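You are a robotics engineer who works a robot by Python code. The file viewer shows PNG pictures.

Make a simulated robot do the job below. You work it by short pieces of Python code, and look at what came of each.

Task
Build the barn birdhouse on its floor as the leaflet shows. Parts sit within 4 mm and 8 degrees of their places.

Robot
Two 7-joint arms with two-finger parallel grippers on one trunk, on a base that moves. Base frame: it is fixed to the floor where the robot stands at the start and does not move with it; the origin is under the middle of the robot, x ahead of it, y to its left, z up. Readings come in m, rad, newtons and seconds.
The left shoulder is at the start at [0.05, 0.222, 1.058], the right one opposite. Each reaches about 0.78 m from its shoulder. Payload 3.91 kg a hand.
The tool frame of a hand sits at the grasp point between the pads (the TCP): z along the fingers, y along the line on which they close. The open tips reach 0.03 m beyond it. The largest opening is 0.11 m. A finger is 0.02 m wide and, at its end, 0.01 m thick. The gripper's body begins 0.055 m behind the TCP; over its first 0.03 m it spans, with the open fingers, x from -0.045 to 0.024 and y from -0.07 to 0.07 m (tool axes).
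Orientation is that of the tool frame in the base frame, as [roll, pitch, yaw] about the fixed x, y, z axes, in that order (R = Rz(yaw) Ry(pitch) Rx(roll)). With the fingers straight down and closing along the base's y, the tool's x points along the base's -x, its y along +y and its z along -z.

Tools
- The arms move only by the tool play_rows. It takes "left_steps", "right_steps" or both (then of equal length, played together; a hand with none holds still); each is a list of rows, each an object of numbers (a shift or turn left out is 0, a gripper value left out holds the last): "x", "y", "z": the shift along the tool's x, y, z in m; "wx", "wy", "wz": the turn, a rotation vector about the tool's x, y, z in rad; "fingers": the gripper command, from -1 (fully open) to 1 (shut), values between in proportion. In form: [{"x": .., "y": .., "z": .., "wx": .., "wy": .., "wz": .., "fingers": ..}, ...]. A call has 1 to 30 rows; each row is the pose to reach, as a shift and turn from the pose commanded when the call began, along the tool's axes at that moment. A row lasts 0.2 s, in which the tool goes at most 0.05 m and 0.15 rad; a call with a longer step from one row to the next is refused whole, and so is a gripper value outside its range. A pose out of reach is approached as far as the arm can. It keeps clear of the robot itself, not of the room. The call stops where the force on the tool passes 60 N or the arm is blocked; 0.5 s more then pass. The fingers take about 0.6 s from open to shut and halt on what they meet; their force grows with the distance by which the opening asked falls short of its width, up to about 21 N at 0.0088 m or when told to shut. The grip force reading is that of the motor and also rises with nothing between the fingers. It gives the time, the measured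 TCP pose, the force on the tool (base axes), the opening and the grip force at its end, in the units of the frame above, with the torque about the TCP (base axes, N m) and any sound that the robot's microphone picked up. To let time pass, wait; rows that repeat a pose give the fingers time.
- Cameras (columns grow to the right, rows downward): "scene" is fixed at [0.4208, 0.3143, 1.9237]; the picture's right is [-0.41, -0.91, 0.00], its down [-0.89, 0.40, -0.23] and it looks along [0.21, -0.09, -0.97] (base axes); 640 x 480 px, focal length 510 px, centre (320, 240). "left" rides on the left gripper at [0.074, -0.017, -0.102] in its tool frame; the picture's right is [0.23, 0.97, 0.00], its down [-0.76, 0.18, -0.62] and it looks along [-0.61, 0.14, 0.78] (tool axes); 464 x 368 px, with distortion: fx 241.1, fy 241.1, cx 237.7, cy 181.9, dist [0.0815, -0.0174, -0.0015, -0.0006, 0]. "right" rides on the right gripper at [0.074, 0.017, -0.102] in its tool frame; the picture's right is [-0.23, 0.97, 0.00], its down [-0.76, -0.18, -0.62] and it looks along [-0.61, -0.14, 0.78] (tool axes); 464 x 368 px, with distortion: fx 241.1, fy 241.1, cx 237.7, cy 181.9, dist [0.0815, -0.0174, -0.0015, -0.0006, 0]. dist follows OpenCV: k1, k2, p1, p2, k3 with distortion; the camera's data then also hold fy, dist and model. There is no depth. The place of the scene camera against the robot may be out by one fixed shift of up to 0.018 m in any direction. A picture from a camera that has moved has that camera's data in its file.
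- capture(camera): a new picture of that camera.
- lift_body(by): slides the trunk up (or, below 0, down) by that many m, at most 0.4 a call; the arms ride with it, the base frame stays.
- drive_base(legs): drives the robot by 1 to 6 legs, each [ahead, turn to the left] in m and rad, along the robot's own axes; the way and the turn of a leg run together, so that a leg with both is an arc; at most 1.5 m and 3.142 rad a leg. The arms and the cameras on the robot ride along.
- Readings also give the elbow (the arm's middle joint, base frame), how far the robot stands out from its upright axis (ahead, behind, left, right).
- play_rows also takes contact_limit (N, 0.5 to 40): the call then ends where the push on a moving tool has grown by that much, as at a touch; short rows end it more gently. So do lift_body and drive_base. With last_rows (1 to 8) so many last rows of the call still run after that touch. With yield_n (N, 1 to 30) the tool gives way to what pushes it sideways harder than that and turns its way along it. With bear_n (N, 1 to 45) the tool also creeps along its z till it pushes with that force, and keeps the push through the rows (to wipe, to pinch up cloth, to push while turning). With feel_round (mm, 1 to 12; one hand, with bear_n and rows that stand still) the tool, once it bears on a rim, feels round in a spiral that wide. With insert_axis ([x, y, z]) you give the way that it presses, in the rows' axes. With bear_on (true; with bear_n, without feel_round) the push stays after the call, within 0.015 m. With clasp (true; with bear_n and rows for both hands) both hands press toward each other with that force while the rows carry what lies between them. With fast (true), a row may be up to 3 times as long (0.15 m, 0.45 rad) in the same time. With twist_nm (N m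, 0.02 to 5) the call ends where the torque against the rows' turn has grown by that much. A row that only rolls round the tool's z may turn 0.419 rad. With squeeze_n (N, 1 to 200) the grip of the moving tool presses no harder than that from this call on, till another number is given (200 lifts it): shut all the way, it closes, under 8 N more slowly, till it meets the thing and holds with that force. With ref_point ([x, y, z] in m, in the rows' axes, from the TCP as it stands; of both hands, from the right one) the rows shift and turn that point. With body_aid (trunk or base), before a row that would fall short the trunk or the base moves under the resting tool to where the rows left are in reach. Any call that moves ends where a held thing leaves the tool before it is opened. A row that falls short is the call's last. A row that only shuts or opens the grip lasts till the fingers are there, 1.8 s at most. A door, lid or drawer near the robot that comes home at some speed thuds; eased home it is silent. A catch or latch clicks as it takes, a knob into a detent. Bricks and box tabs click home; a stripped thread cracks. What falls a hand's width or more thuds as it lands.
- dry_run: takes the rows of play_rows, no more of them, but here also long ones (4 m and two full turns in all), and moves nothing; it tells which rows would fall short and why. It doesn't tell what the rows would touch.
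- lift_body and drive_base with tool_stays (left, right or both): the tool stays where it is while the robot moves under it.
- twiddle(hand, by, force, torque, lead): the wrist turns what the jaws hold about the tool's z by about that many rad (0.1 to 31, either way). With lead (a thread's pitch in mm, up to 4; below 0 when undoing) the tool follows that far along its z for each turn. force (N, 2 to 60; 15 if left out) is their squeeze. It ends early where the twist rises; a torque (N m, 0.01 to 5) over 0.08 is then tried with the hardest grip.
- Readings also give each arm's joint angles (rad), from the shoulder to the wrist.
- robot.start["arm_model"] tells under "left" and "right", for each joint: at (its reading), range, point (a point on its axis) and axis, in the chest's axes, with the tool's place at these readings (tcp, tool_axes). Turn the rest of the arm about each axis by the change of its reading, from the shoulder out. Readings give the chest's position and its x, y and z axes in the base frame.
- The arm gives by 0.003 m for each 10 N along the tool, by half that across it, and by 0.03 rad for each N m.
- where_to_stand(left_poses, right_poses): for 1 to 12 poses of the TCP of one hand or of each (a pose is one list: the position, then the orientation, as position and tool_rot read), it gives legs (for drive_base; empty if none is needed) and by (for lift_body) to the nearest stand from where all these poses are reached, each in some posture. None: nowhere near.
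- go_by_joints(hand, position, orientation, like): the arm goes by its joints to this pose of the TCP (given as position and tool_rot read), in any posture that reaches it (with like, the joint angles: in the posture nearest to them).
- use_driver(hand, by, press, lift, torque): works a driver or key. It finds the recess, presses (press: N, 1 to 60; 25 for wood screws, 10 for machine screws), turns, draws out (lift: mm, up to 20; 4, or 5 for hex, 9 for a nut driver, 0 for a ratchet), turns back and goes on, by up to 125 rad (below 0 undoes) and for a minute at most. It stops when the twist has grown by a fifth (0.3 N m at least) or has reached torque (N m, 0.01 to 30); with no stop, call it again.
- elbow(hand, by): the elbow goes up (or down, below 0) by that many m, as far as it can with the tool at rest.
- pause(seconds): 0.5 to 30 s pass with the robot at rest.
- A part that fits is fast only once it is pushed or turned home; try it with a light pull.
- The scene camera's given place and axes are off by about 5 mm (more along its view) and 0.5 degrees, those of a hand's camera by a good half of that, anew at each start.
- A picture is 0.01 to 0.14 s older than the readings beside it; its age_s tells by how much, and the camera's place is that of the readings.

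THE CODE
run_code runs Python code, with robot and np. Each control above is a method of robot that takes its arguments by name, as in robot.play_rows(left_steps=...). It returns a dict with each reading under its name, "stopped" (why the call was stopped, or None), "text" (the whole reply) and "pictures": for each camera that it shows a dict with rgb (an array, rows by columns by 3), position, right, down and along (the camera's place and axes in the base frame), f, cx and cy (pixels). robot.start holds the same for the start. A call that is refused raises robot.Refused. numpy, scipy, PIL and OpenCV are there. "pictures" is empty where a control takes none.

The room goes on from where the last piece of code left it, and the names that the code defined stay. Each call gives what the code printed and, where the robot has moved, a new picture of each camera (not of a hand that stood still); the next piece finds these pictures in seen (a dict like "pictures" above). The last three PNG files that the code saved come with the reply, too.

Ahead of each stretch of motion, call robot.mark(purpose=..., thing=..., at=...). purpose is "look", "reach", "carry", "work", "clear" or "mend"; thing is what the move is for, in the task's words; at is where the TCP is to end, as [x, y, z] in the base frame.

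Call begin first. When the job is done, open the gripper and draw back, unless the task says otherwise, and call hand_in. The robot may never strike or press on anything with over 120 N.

Request:
begin()

```text
The code runs in /workdir/runs/start0.
t: 0.0
left_position: [0.3922, 0.4236, 1.0279]
left_tool_rot: [-3.141, -0.001, -3.139]
left_force: [-0.1, 0.2, 0.1]
left_ft_torque: [-0.02, 0.02, -0.04]
left_finger_gap: 0.11
left_finger_force: 0.1
left_joint angles: [-0.229, 2.157, 0.272, 1.646, 2.138, -1.531, 0.213]
left_elbow: [0.1107, 0.4655, 1.2163]
right_position: [0.2843, -0.3268, 1.0183]
right_tool_rot: [3.138, 0.001, 3.141]
right_force: [-0.6, 0.6, -0.3]
right_ft_torque: [-0.05, 0.02, -0.02]
right_finger_gap: 0.1101
right_finger_force: 0.1
right_joint angles: [0.166, 1.979, 0.225, 2.218, -1.007, 1.621, -2.466]
right_elbow: [0.0489, -0.4947, 1.1817]
trunk travel left (down, up): [-0.3, 0.182]
robot x, y, heading: [0.0015, -0.0005, 0.003]
stands out: [0.437, 0.293, 0.535, 0.567]
chest position: [-0.0009, 0.0001, 1.0579]
chest axes: [[1.0, 0.0, 0.0], [0.0, 1.0, 0.0], [0.0, 0.0, 1.0]]
at 0 s; pictures: scene, right, left
```

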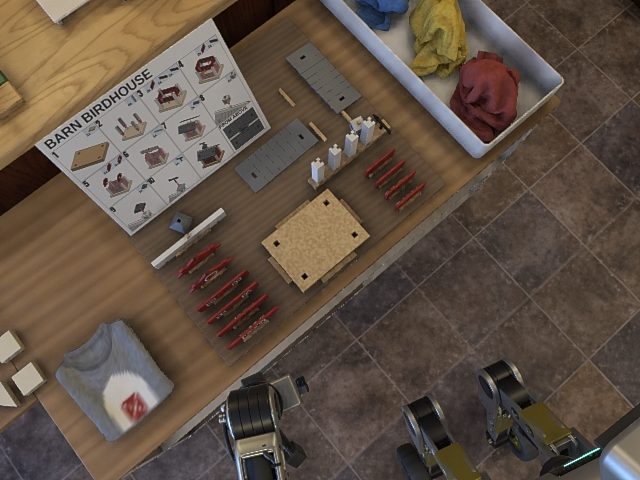

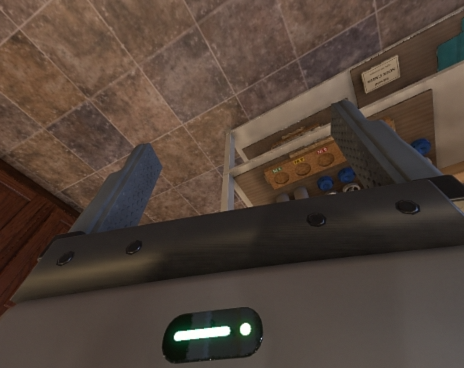

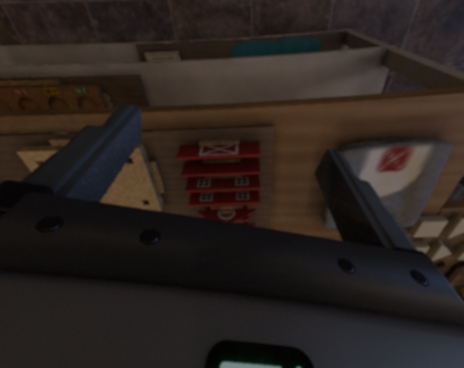

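```python
from PIL import Image
import cv2
print(robot.start.keys())
print(robot.start['text'])
P=robot.start['pictures']
for k,v in P.items():
    print(k,{a:b for a,b in v.items() if a!='rgb'})
im=P['scene']['rgb']
def crop(im,x0,y0,x1,y1,s,name):
    c=cv2.resize(im[y0:y1,x0:x1],None,fx=s,fy=s,interpolation=cv2.INTER_CUBIC)
    Image.fromarray(c).save(name)
crop(im,25,10,285,245,5,'a.png')
crop(im,140,30,450,370,4,'b.png')
print(robot.start['arm_model'])
```

```text
dict_keys(['stopped', 'text', 't', 'left_position', 'left_tool_rot', 'left_force', 'left_ft_torque', 'left_finger_gap', 'left_finger_force', 'left_joint angles', 'left_elbow', 'right_position', 'right_tool_rot', 'right_force', 'right_ft_torque', 'right_finger_gap', 'right_finger_force', 'right_joint angles', 'right_elbow', 'trunk travel left (down, up)', 'robot x, y, heading', 'stands out', 'chest position', 'chest axes', 'pictures', 'arm_model'])
t: 0.0
left_position: [0.3922, 0.4236, 1.0279]
left_tool_rot: [-3.141, -0.001, -3.139]
left_force: [-0.1, 0.2, 0.1]
left_ft_torque: [-0.02, 0.02, -0.04]
left_finger_gap: 0.11
left_finger_force: 0.1
left_joint angles: [-0.229, 2.157, 0.272, 1.646, 2.138, -1.531, 0.213]
left_elbow: [0.1107, 0.4655, 1.2163]
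right_position: [0.2843, -0.3268, 1.0183]
right_tool_rot: [3.138, 0.001, 3.141]
right_force: [-0.6, 0.6, -0.3]
right_ft_torque: [-0.05, 0.02, -0.02]
right_finger_gap: 0.1101
right_finger_force: 0.1
right_joint angles: [0.166, 1.979, 0.225, 2.218, -1.007, 1.621, -2.466]
right_elbow: [0.0489, -0.4947, 1.1817]
trunk travel left (down, up): [-0.3, 0.182]
robot x, y, heading: [0.0015, -0.0005, 0.003]
stands out: [0.437, 0.293, 0.535, 0.567]
chest position: [-0.0009, 0.0001, 1.0579]
chest axes: [[1.0, 0.0, 0.0], [0.0, 1.0, 0.0], [0.0, 0.0, 1.0]]
scene {'position': array([0.4208, 0.3143, 1.9237]), 'right': array([-0.4092, -0.9125,  0.    ]), 'down': array([-0.8887,  0.3985, -0.2268]), 'along': array([ 0.2069, -0.0928, -0.9739]), 'f': 509.5, 'cx': 320.0, 'cy': 240.0, 'age_s': 0.11}
right {'position': array([ 0.21  , -0.3105,  1.1189]), 'right': array([0.2282, 0.9736, 0.0035]), 'down': array([ 0.7621, -0.1808,  0.6216]), 'along': array([ 0.6059, -0.1392, -0.7833]), 'f': 241.1, 'cx': 237.7, 'cy': 181.9, 'fy': 241.1, 'dist': array([ 0.0815, -0.0174, -0.0015, -0.0006,  0.    ]), 'model': 'radial', 'age_s': 0.111}
left {'position': array([0.3179, 0.4058, 1.1301]), 'right': array([-2.287e-01,  9.735e-01,  7.000e-04]), 'down': array([0.761 , 0.1783, 0.6238]), 'along': array([ 0.6071,  0.1432, -0.7816]), 'f': 241.1, 'cx': 237.7, 'cy': 181.9, 'fy': 241.1, 'dist': array([ 0.0815, -0.0174, -0.0015, -0.0006,  0.    ]), 'model': 'radial', 'age_s': 0.087}
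{'left': {'at': [-0.22811, 2.15688, 0.27157, 1.64532, 2.13855, -1.53013, 0.21293], 'range': [[-1.15192, 2.96706], [-0.40143, 2.56563], [-2.56563, 2.56563], [0.03491, 2.51327], [-2.86234, 2.86234], [-2.00713, 2.00713], [-3.00197, 3.00197]], 'point': [[0.05, 0.1578, 0.0], [0.05, 0.2222, 0.0], [0.0612, 0.2966, 0.0481], [0.107, 0.4672, 0.1603], [0.201, 0.4642, 0.1674], [0.3923, 0.4231, 0.1595], [0.3923, 0.4231, 0.1045]], 'axis': [[0.0, -1.0, 0.0], [0.9741, 0.0, -0.2262], [-0.1251, -0.8331, -0.5388], [0.0798, 0.5329, -0.8424], [-0.9769, 0.21, 0.0402], [-0.2101, -0.9777, -0.0001], [-0.0005, 0.0001, 1.0]], 'slides': [False, False, False, False, False, False, False], 'tcp': [0.3924, 0.4231, -0.0305], 'tool_axes': [[-1.0, -0.0012, -0.0005], [-0.0012, 1.0, -0.0001], [0.0005, -0.0001, -1.0]]}, 'right': {'at': [0.1665, 1.97885, 0.2248, 2.21884, -1.00758, 1.62193, -2.46598], 'range': [[-1.15192, 2.96706], [-0.40143, 2.56563], [-2.56563, 2.56563], [0.03491, 2.51327], [-2.86234, 2.86234], [-2.00713, 2.00713], [-3.00197, 3.00197]], 'point': [[0.05, -0.1578, 0.0], [0.05, -0.2222, 0.0], [0.0441, -0.3042, 0.0349], [0.049, -0.4936, 0.1237], [0.1309, -0.4496, 0.1393], [0.2835, -0.3273, 0.1498], [0.2835, -0.3272, 0.0948]], 'axis': [[0.0, -1.0, 0.0], [-0.9862, 0.0, -0.1658], [-0.0658, -0.9179, 0.3914], [-0.3681, 0.3869, 0.8455], [0.7792, 0.6246, 0.0534], [-0.6255, 0.7802, 0.0021], [0.0005, 0.0031, -1.0]], 'slides': [False, False, False, False, False, False, False], 'tcp': [0.2836, -0.3267, -0.0402], 'tool_axes': [[-1.0, -0.0002, -0.0005], [-0.0002, 1.0, 0.0031], [0.0005, 0.0031, -1.0]]}}
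at 0 s; pictures: a.png, b.png
```

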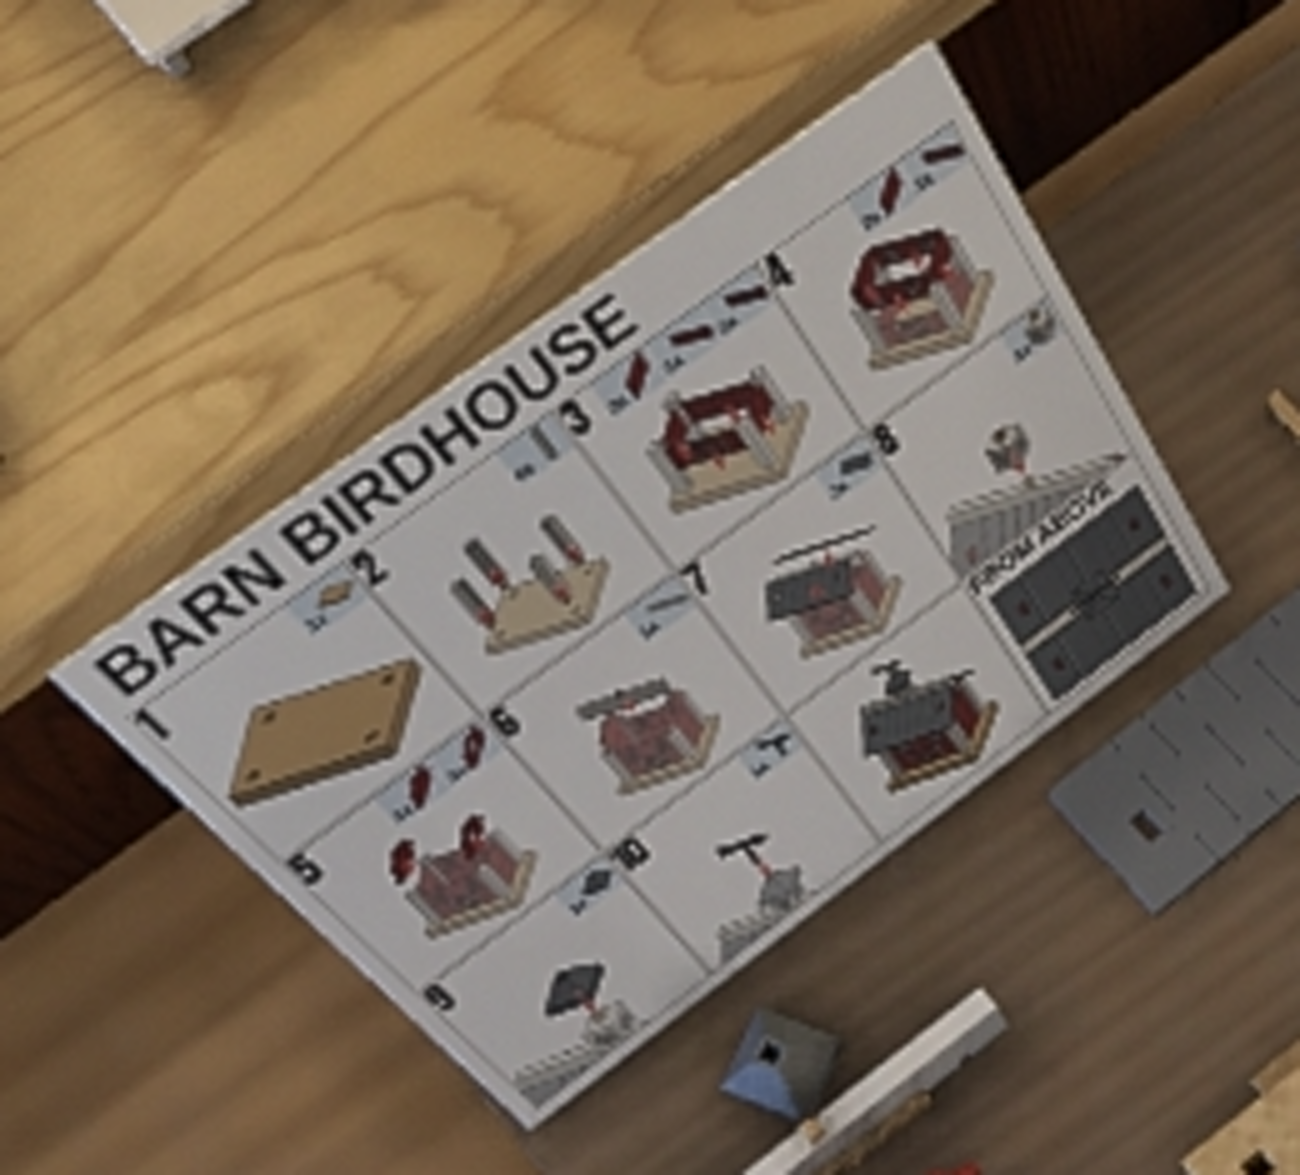

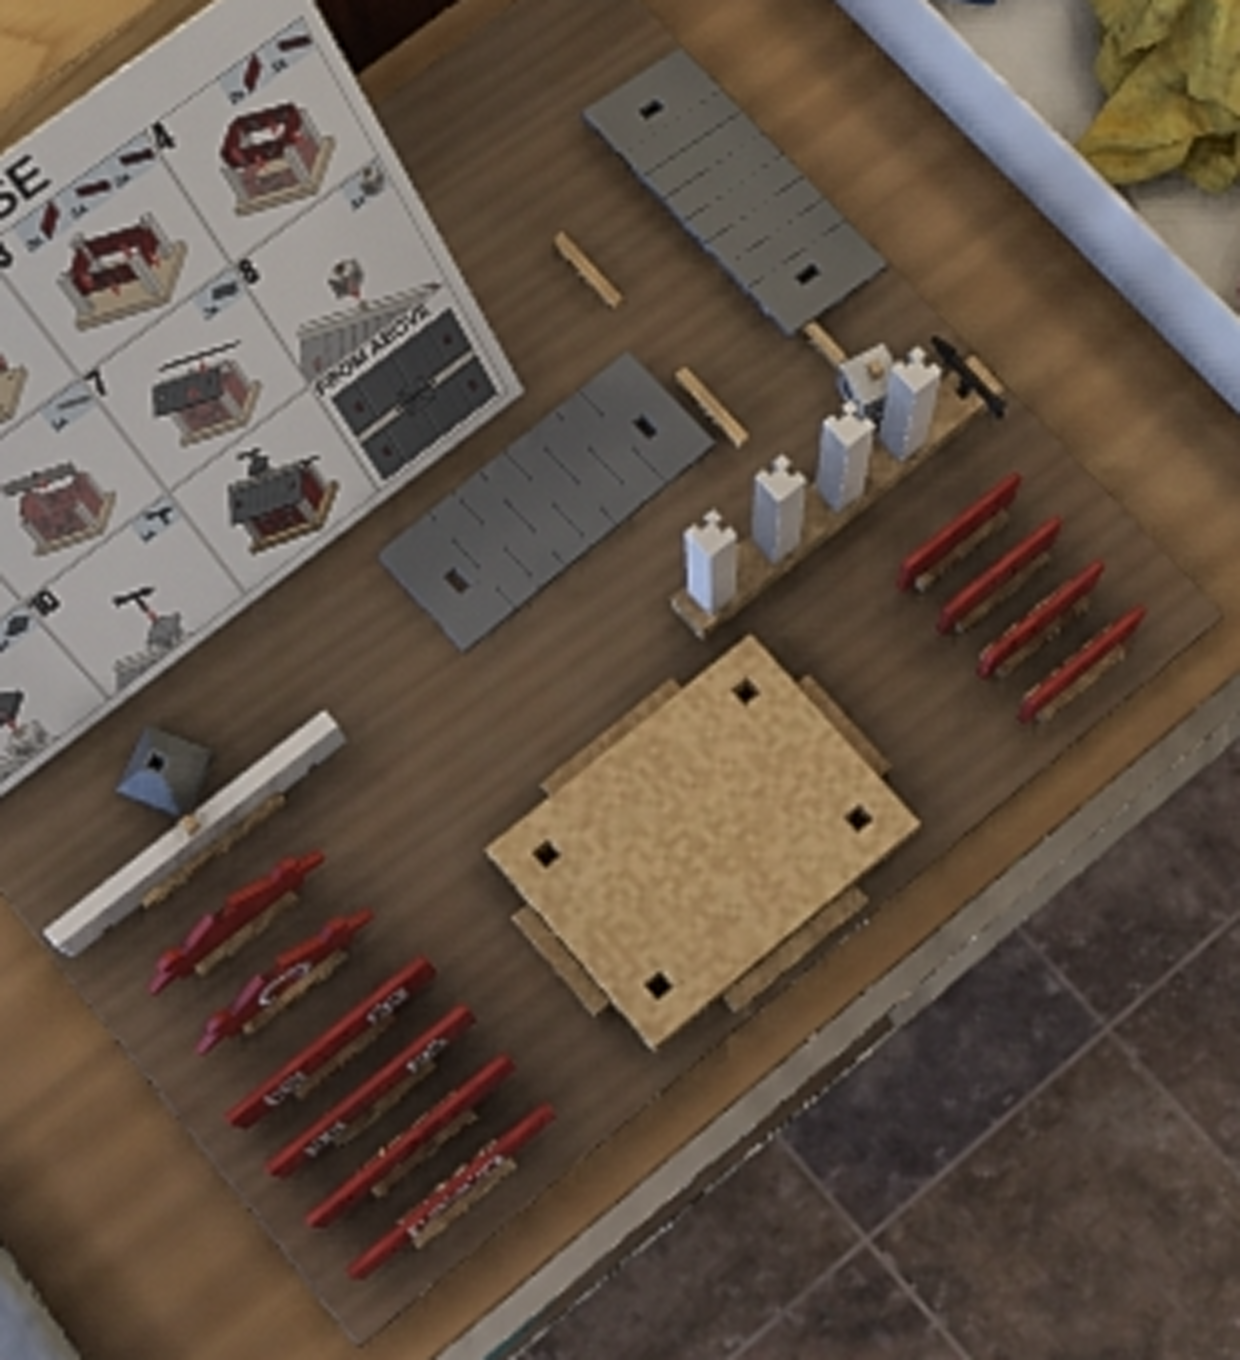

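```python
import time
def cap(cam,n=1):
    L=[];p=None
    for i in range(n):
        r=robot.capture(camera=cam); p=r['pictures'][cam]; L.append(p['rgb'].astype(np.float32))
    p=dict(p); p['rgb']=np.clip(np.mean(L,0)+.5,0,255).astype(np.uint8); p['raw']=L
    return p
S0=cap('scene',8)
print(np.std(np.array(S0['raw']),0).mean())
L0=cap('left',4); R0=cap('right',2)
src=np.float32([[35.3,145.3],[211.5,18.2],[270.5,127.5],[131,235.8]])
W,H=1600,1130
M=cv2.getPerspectiveTransform(src,np.float32([[0,0],[W,0],[W,H],[0,H]]))
o=cv2.warpPerspective(S0['rgb'],M,(W,H),flags=cv2.INTER_LANCZOS4)
Image.fromarray(o).save('a.png')
crop(L0['rgb'],0,0,464,260,3,'b.png')
```

```text
0.690833
at 0 s; pictures: a.png, b.png
```

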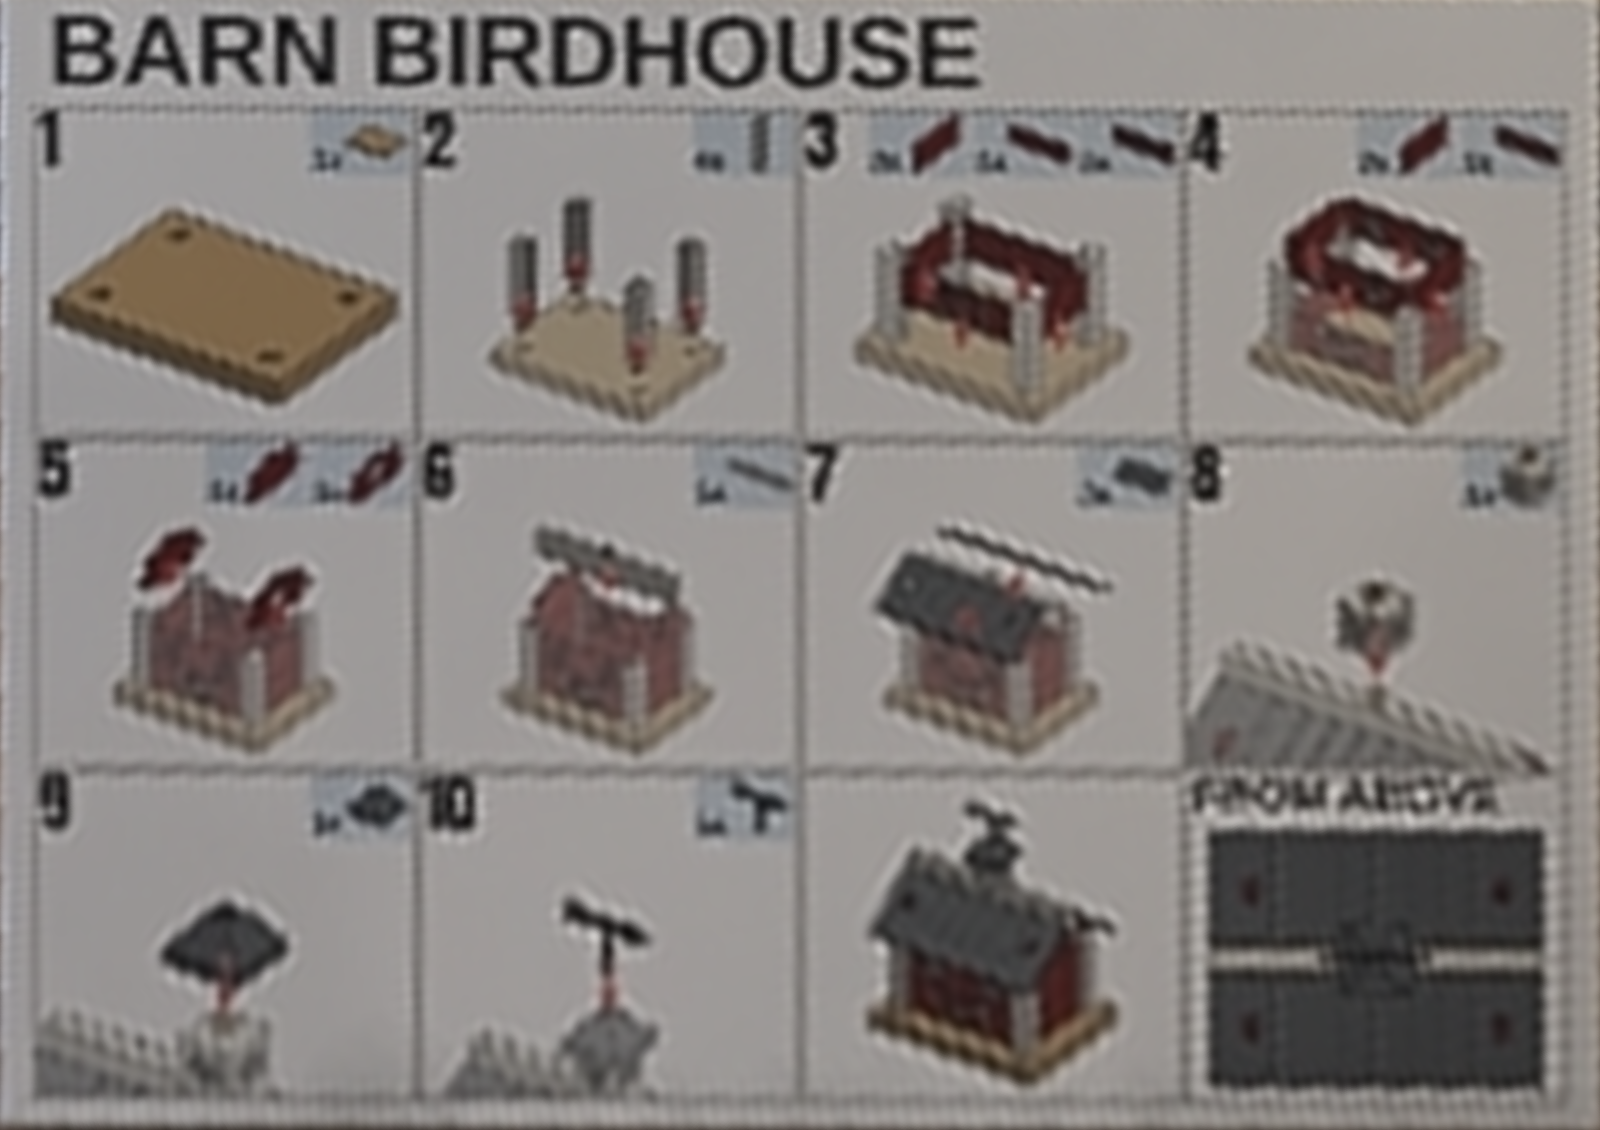

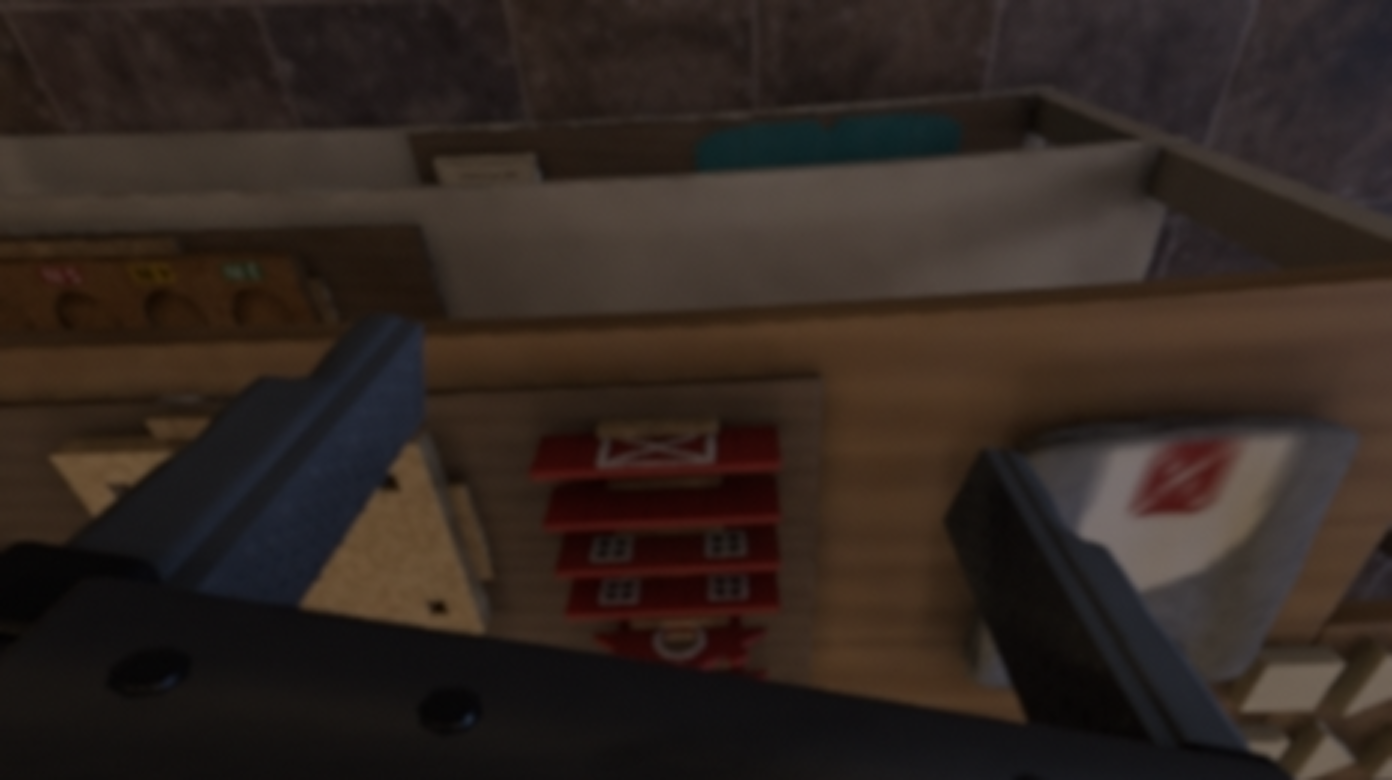

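```python
from scipy.spatial.transform import Rotation as Rot
from scipy.optimize import least_squares
np.set_printoptions(precision=4,suppress=True,linewidth=150)
def camR(p): return np.array([p['right'],p['down'],p['along']]).T
def ray(p,u,v):
    if 'dist' in p:
        K=np.array([[p['f'],0,p['cx']],[0,p['fy'],p['cy']],[0,0,1]])
        x,y=cv2.undistortPoints(np.array([[[u,v]]],float),K,np.array(p['dist']))[0,0]
    else: x,y=(u-p['cx'])/p['f'],(v-p['cy'])/p['f']
    d=camR(p)@np.array([x,y,1]); return d/np.linalg.norm(d)
def proj(p,X):
    X=np.atleast_2d(np.array(X,float)); c=(X-p['position'])@camR(p)
    x=c[:,0]/c[:,2]; y=c[:,1]/c[:,2]
    if 'dist' in p:
        k1,k2,p1,p2,k3=p['dist']; r2=x*x+y*y; r2=np.minimum(r2,2.5); g=1+k1*r2+k2*r2*r2
        x,y=x*g+2*p1*x*y+p2*(r2+2*x*x), y*g+p1*(r2+2*y*y)+2*p2*x*y
    return np.stack([p['f']*x+p['cx'],p['f']*y+p['cy']],1)
def onz(p,u,v,z):
    d=ray(p,u,v); return p['position']+d*(z-p['position'][2])/d[2]
def tri(obs):
    A=np.zeros((3,3));b=np.zeros(3)
    for p,u,v in obs:
        d=ray(p,u,v);M=np.eye(3)-np.outer(d,d);A+=M;b+=M@p['position']
    X=np.linalg.solve(A,b)
    return X,[ (proj(p,X)[0]-[u,v]).round(1) for p,u,v in obs]
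def sb(x,y): return (S0,140+(x+.5)/4-.5,30+(y+.5)/4-.5)
def lb(x,y): return (L0,(x+.5)/3-.5,(y+.5)/3-.5)
print('hole FL',tri([sb(657,985),lb(390,481)]))
print('hole BL',tri([sb(546,854),lb(437,606)]))
print('floor corner FR',tri([sb(920,823),lb(52,455)]))
print('mat corner',tri([sb(361,1343),lb(820,378)]))
print('wall1 top L',tri([sb(353,1272),lb(779,468)]))
print('wall1 top R',tri([sb(552,1110),lb(532,477)]))
```

```text
hole FL (array([0.6062, 0.271 , 0.7535]), [array([0.4, 0.1]), array([0.5, 0.3])])
hole BL (array([0.7035, 0.2993, 0.7573]), [array([ 0.4, -0. ]), array([0.5, 0.2])])
floor corner FR (array([0.6304, 0.0911, 0.7565]), [array([0.4, 0.2]), array([0.6, 0.4])])
mat corner (array([0.4907, 0.5096, 0.7286]), [array([-0.7,  0.6]), array([-1., -0.])])
wall1 top L (array([0.5246, 0.4906, 0.7821]), [array([-0.6,  0.5]), array([-1. , -0.1])])
wall1 top R (array([0.562 , 0.356 , 0.7822]), [array([-0.6,  0.1]), array([-0.7, -0.4])])
at 0 s; pictures: none, as the robot has not moved
```

```python
for n,(x,y) in dict(FL=(657,985),BL=(546,854),BR=(745,690),FR=(858,818)).items():
    print(n,onz(*sb(x,y),0.755))
for n,(x,y) in dict(FL=(655,1050),BL=(487,852),BR=(751,635),FR=(920,823)).items():
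    print('c',n,onz(*sb(x,y),0.755))
def ortho(p,c,th,z,hw,hh,res,name=None,grid=0.05,gain=1):
    # view from above: up = table's u (ahead), left = v
    W=int(2*hw/res);H=int(2*hh/res)
    jj,ii=np.meshgrid(np.arange(W),np.arange(H))
    u=hh-(ii+.5)*res; v=hw-(jj+.5)*res
    X=np.stack([c[0]+u*np.cos(th)-v*np.sin(th),c[1]+u*np.sin(th)+v*np.cos(th),np.full_like(u,z)],-1).reshape(-1,3)
    q=proj(p,X).astype(np.float32).reshape(H,W,2)
    o=cv2.remap(p['rgb'],q[...,0],q[...,1],cv2.INTER_CUBIC)
    o=np.clip(o.astype(float)*gain,0,255).astype(np.uint8)
    if grid:
        for g in np.arange(-20,21)*grid:
            if abs(g)<hw:
                j=int((hw-g)/res); cv2.line(o,(j,0),(j,12),(0,255,255),1); cv2.putText(o,'%d'%round(g*1000),(j-12,24),0,0.4,(0,255,255),1)
            if abs(g)<hh:
                i=int((hh-g)/res); cv2.line(o,(0,i),(12,i),(0,255,255),1); cv2.putText(o,'%d'%round(g*1000),(14,i+4),0,0.4,(0,255,255),1)
            for g2 in np.arange(-20,21)*grid:
                if abs(g)<hw and abs(g2)<hh: cv2.circle(o,(int((hw-g)/res),int((hh-g2)/res)),1,(0,255,255),-1)
    if name: Image.fromarray(o).save(name)
    return o
H4=np.array([onz(*sb(x,y),0.755) for x,y in [(657,985),(546,854),(745,690),(858,818)]])
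C=H4.mean(0); d=(H4[0]+H4[1]-H4[2]-H4[3])/2; th=np.arctan2(-d[0],d[1]); print(C,np.degrees(th),np.linalg.norm(d),np.linalg.norm((H4[1]+H4[2]-H4[0]-H4[3])/2))
ortho(S0,C+np.array([np.cos(th),np.sin(th),0])*0.1,th,0.73,0.5,0.35,0.0007,'a.png');
```

```text
FL [0.6065 0.272  0.755 ]
BL [0.7044 0.3002 0.755 ]
BR [0.7484 0.152  0.755 ]
FR [0.6491 0.1236 0.755 ]
c FL [0.5724 0.2882 0.755 ]
c BL [0.7197 0.3314 0.755 ]
c BR [0.7785 0.1344 0.755 ]
c FR [0.6314 0.0915 0.755 ]
[0.6771 0.2119 0.755 ] 16.26866339320362 0.15449890560873017 0.10258256942390104
at 0 s; pictures: a.png
```

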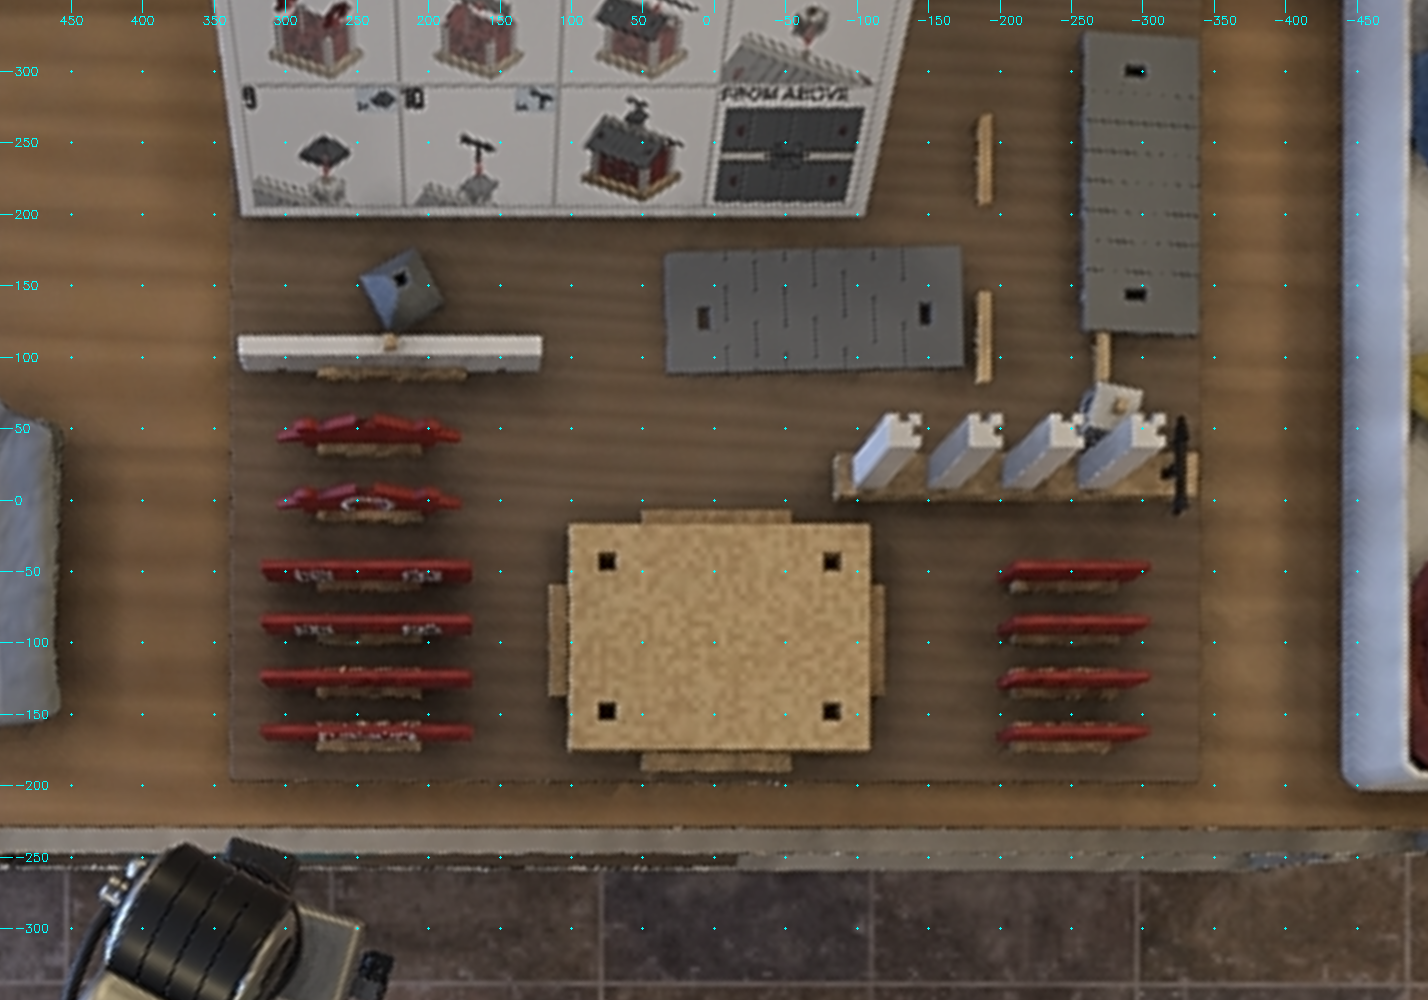

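```python
crop(S0['rgb'],200,330,640,480,3,'a.png')
TH=th; C0=C.copy(); C0[2]=0
def Rz(a): return Rot.from_euler('z',a).as_matrix()
def W2B(p): return C0+Rz(TH)@np.array(p,float)
def B2W(p): return (np.array(p,float)-C0)@Rz(TH)
def Rdown(yaw=0): # yaw relative to the table; 0 = camera on the robot's side
    return Rz(TH+yaw)@np.diag([-1,1,-1.])
def eul(R): return Rot.from_matrix(R).as_euler('xyz')
def pose(p,R): return list(W2B(p))+list(eul(R))
print('robot in W',B2W([0,0,0]))
for u in [0.1,0.2,0.24,0.28,0.32]:
    r=robot.where_to_stand(right_poses=[pose([u,-0.3,0.76],Rdown()),pose([0,0,0.95],Rdown())],left_poses=[pose([0.2,0.22,0.78],Rdown()),pose([0,0,0.95],Rdown())])
    print(u,r['text'])
```

```text
robot in W [-0.7094 -0.0137  0.    ]
0.1 legs: None
by: None
0.2 legs: None
by: None
0.24 legs: None
by: None
0.28 legs: None
by: None
0.32 legs: None
by: None
at 0 s; pictures: scene, a.png
```

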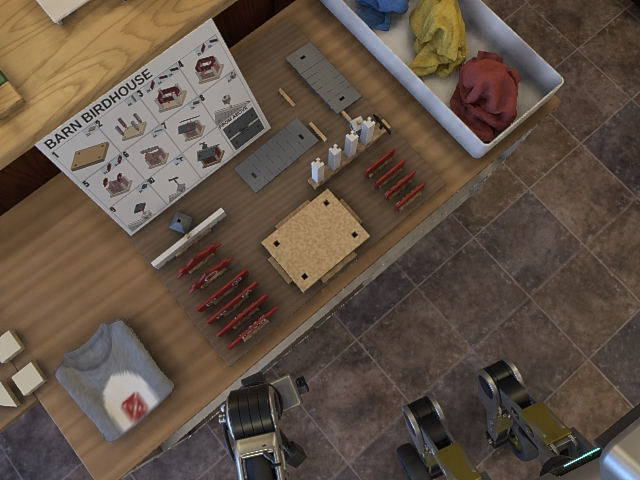

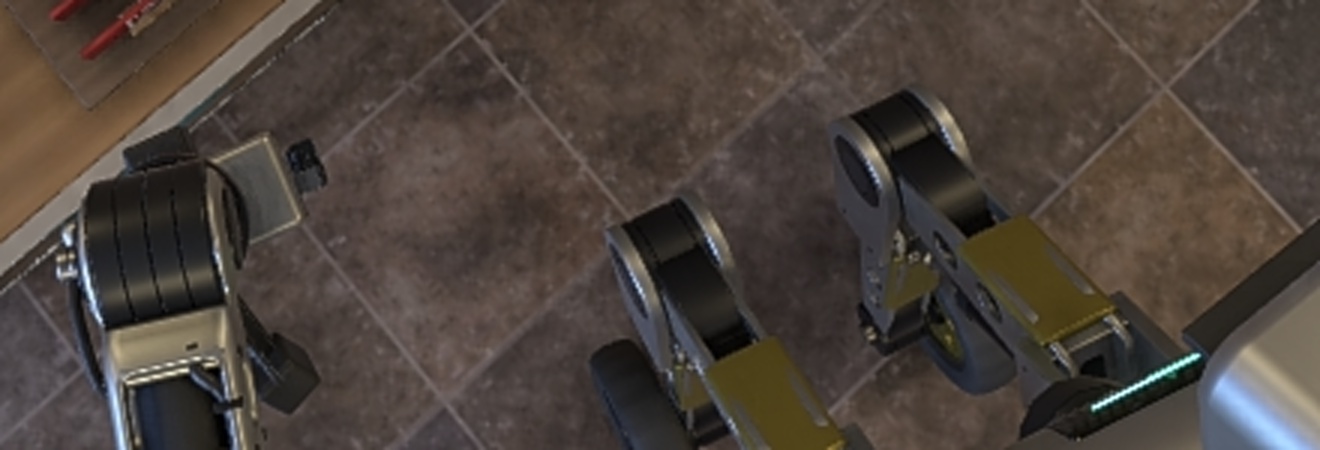

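```python
def standW(r):
    if r['legs'] is None: return None
    x,y,h=0.0015,-0.0005,0.003
    for a,t in r['legs']:
        if abs(t)<1e-6: x+=a*np.cos(h); y+=a*np.sin(h)
        else: x+=a/t*(np.sin(h+t)-np.sin(h)); y+=-a/t*(np.cos(h+t)-np.cos(h)); h+=t
    return B2W([x,y,0])[:2],np.degrees(h-TH),r['by']
for u in [0,0.1,0.15,0.2,0.24,0.28,0.32]:
    r=robot.where_to_stand(right_poses=[pose([u,-0.3,0.76],Rdown())])
    print(u,r['legs'],standW(r))
for u in [0,0.1,0.15,0.2,0.24]:
    r=robot.where_to_stand(right_poses=[pose([u,-0.2,0.78],Rdown())],left_poses=[pose([u,0.2,0.78],Rdown())])
    print(u,r['legs'],standW(r))
for z in [0.3,0.4,0.5]:
    print(z,onz(S0,200+880/3,330+90/3,z),onz(S0,200+650/3,330+200/3,z))
```

```text
0 [[0.225, 0.0], [0.0, 0.262]] (array([-0.4919, -0.077 ]), np.float64(-1.0852818222368057), 0.0)
0.1 [[0.0, 0.321], [0.2372, 0.0], [0.0, 0.202]] (array([-0.471 , -0.0051]), np.float64(13.868916630677681), -0.1)
0.15 [[0.225, 0.0], [0.0, 1.047]] (array([-0.4919, -0.077 ]), np.float64(43.891905095532806), -0.1)
0.2 [[0.0, -0.464], [0.3354, 0.0], [0.0, 1.511]] (array([-0.4615, -0.242 ]), np.float64(43.891905095532806), -0.1)
0.24 [[0.0, -0.464], [0.3354, 0.0], [0.0, 2.035]] (array([-0.4615, -0.242 ]), np.float64(73.91489356038795), -0.1)
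0.28 [[0.0, -0.464], [0.3354, 0.0], [0.0, 2.035]] (array([-0.4615, -0.242 ]), np.float64(73.91489356038795), -0.1)
0.32 None None
0 [[0.0, 0.588], [0.2704, 0.0], [0.0, -0.588]] (array([-0.4503,  0.0671]), np.float64(-16.096776054664375), -0.1)
0.1 [[0.0, 0.588], [0.2704, 0.0], [0.0, -0.326]] (array([-0.4503,  0.0671]), np.float64(-1.085281822236809), -0.1)
0.15 None None
0.2 None None
0.24 None None
0.3 [ 0.197  -0.1747  0.3   ] [0.1968 0.0912 0.3   ]
0.4 [ 0.2107 -0.1446  0.4   ] [0.2106 0.1049 0.4   ]
0.5 [ 0.2245 -0.1144  0.5   ] [0.2244 0.1187 0.5   ]
at 0 s; pictures: scene
```

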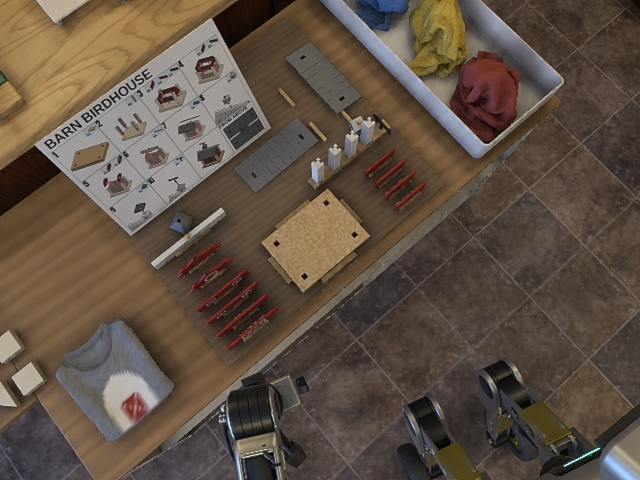

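```python
AM=robot.start['arm_model']
def fk(h,q,full=False):
    m=AM[h]; R=np.eye(3); t=np.zeros(3); pts=[]
    for i in range(7):
        a=np.array(m['axis'][i]); a=a/np.linalg.norm(a); p=np.array(m['point'][i])
        pts.append(R@p+t)
        Ri=Rot.from_rotvec(a*(q[i]-m['at'][i])).as_matrix()
        t=R@(p-Ri@p)+t; R=R@Ri
    tcp=R@np.array(m['tcp'])+t; Rt=R@np.array(m['tool_axes']).T
    return (tcp,Rt,np.array(pts)) if full else (tcp,Rt)
for h in ['left','right']:
    q=np.array(AM[h]['at'])
    for q4 in [0.035,0.1,0.2,0.3,0.4,0.6,0.8]:
        q[3]=q4; t,R,p=fk(h,q,True); print(h,q4,np.linalg.norm(p[5]-p[1]).round(4),end='; ')
    print()
crop(S0['rgb'],270,30,410,200,8,'a.png')
crop(S0['rgb'],140,190,300,360,8,'b.png')
```

```text
left 0.035 0.5862; left 0.1 0.5869; left 0.2 0.5867; left 0.3 0.585; left 0.4 0.5819; left 0.6 0.5713; left 0.8 0.555; 
right 0.035 0.5862; right 0.1 0.5868; right 0.2 0.5866; right 0.3 0.585; right 0.4 0.5818; right 0.6 0.5712; right 0.8 0.5549;
at 0 s; pictures: a.png, b.png
```

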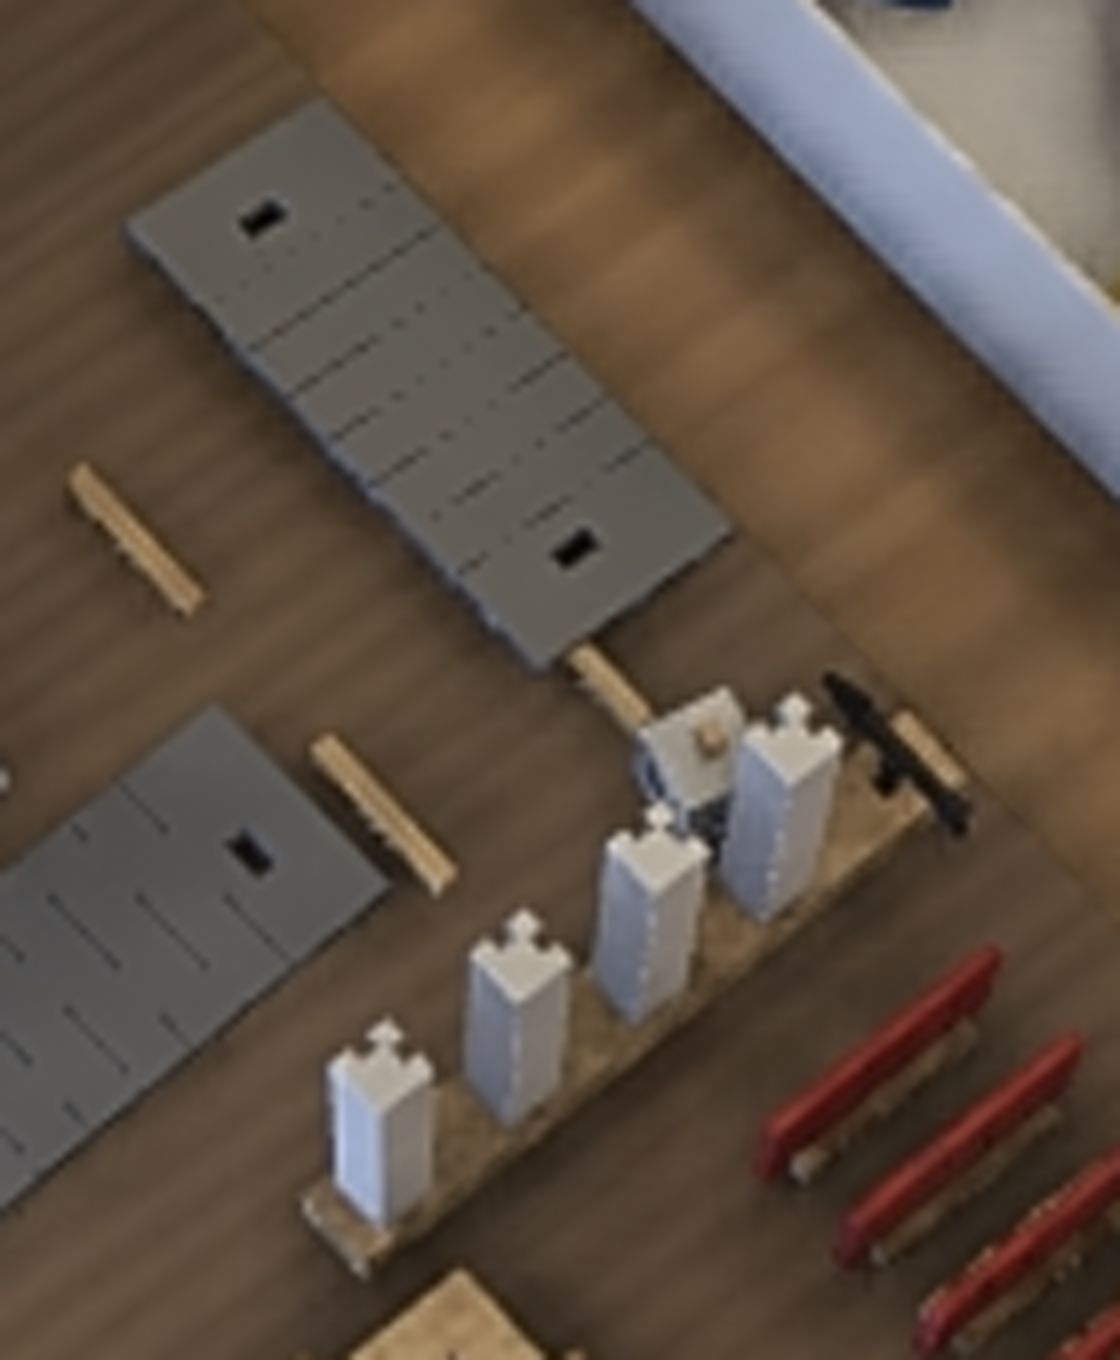

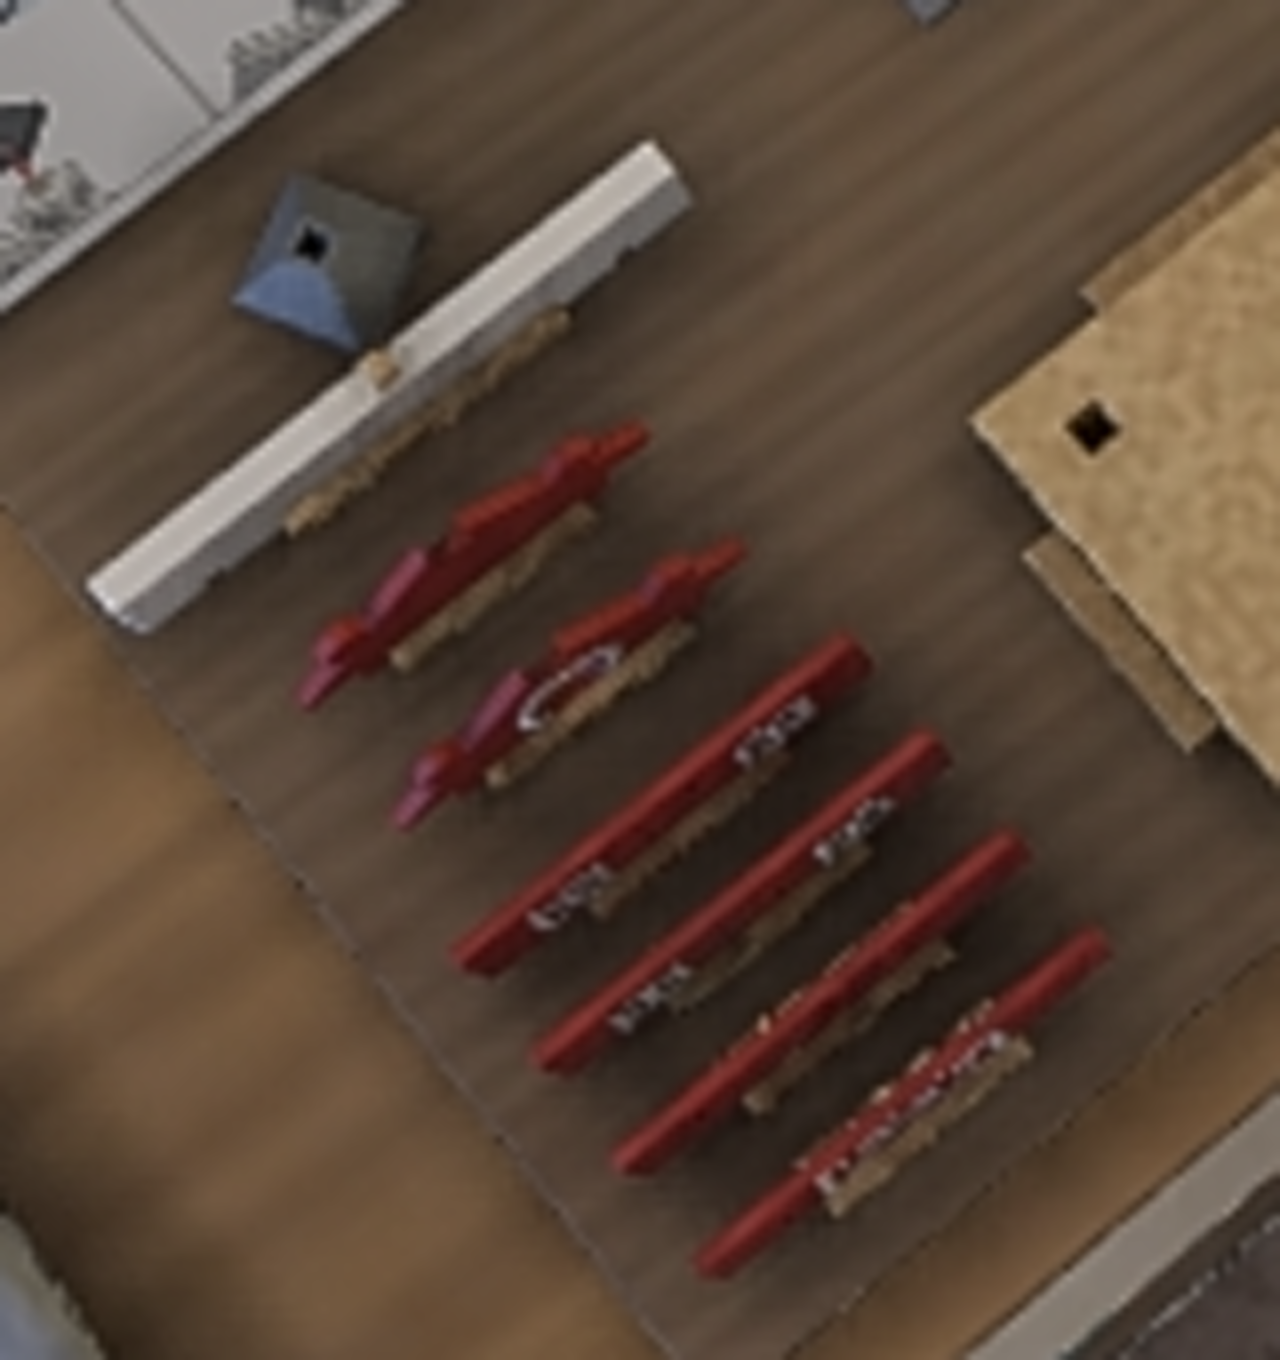

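```python
robot.mark(purpose='reach',thing='posts',at=list(W2B([-0.13,-0.33,1.02])))
r=robot.drive_base(legs=[[0.0,float(TH-0.003+0.012)],[0.295,-0.012]])
print(r['text'])
print(B2W(list(r['robot x, y, heading'][:2])+[0]),np.degrees(r['robot x, y, heading'][2]-TH))
```

```text
t: 7.2
left_position: [0.5235, 0.5935, 1.0284]
left_tool_rot: [-3.141, 0.001, -2.858]
left_force: [-0.5, -1.0, -0.1]
left_ft_torque: [0.0, 0.01, 0.01]
left_finger_gap: 0.11
left_finger_force: 0.1
left_joint angles: [-0.229, 2.157, 0.272, 1.644, 2.138, -1.531, 0.213]
left_elbow: [0.2358, 0.5597, 1.2191]
right_position: [0.6272, -0.1571, 1.018]
right_tool_rot: [3.139, -0.001, -2.859]
right_force: [0.6, 0.3, -0.4]
right_ft_torque: [-0.03, 0.0, -0.01]
right_finger_gap: 0.1101
right_finger_force: 0.0
right_joint angles: [0.169, 1.977, 0.223, 2.22, -1.007, 1.623, -2.466]
right_elbow: [0.4487, -0.3865, 1.1818]
trunk travel left (down, up): [-0.3, 0.182]
robot x, y, heading: [0.2603, 0.0781, 0.277]
stands out: [0.437, 0.293, 0.535, 0.567]
chest position: [0.2629, 0.0785, 1.059]
chest axes: [[0.9607, 0.2777, 0.0], [-0.2777, 0.9607, 0.0], [0.0, 0.0, 1.0]]
stops so far: 1
stopped in leg 2: the robot was blocked (the scanner: something stands in the base's way); the commanded pose is now the measured one
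[-0.4376 -0.0117  0.    ] -0.3977324680798173
at 7 s; pictures: scene, right, left
```

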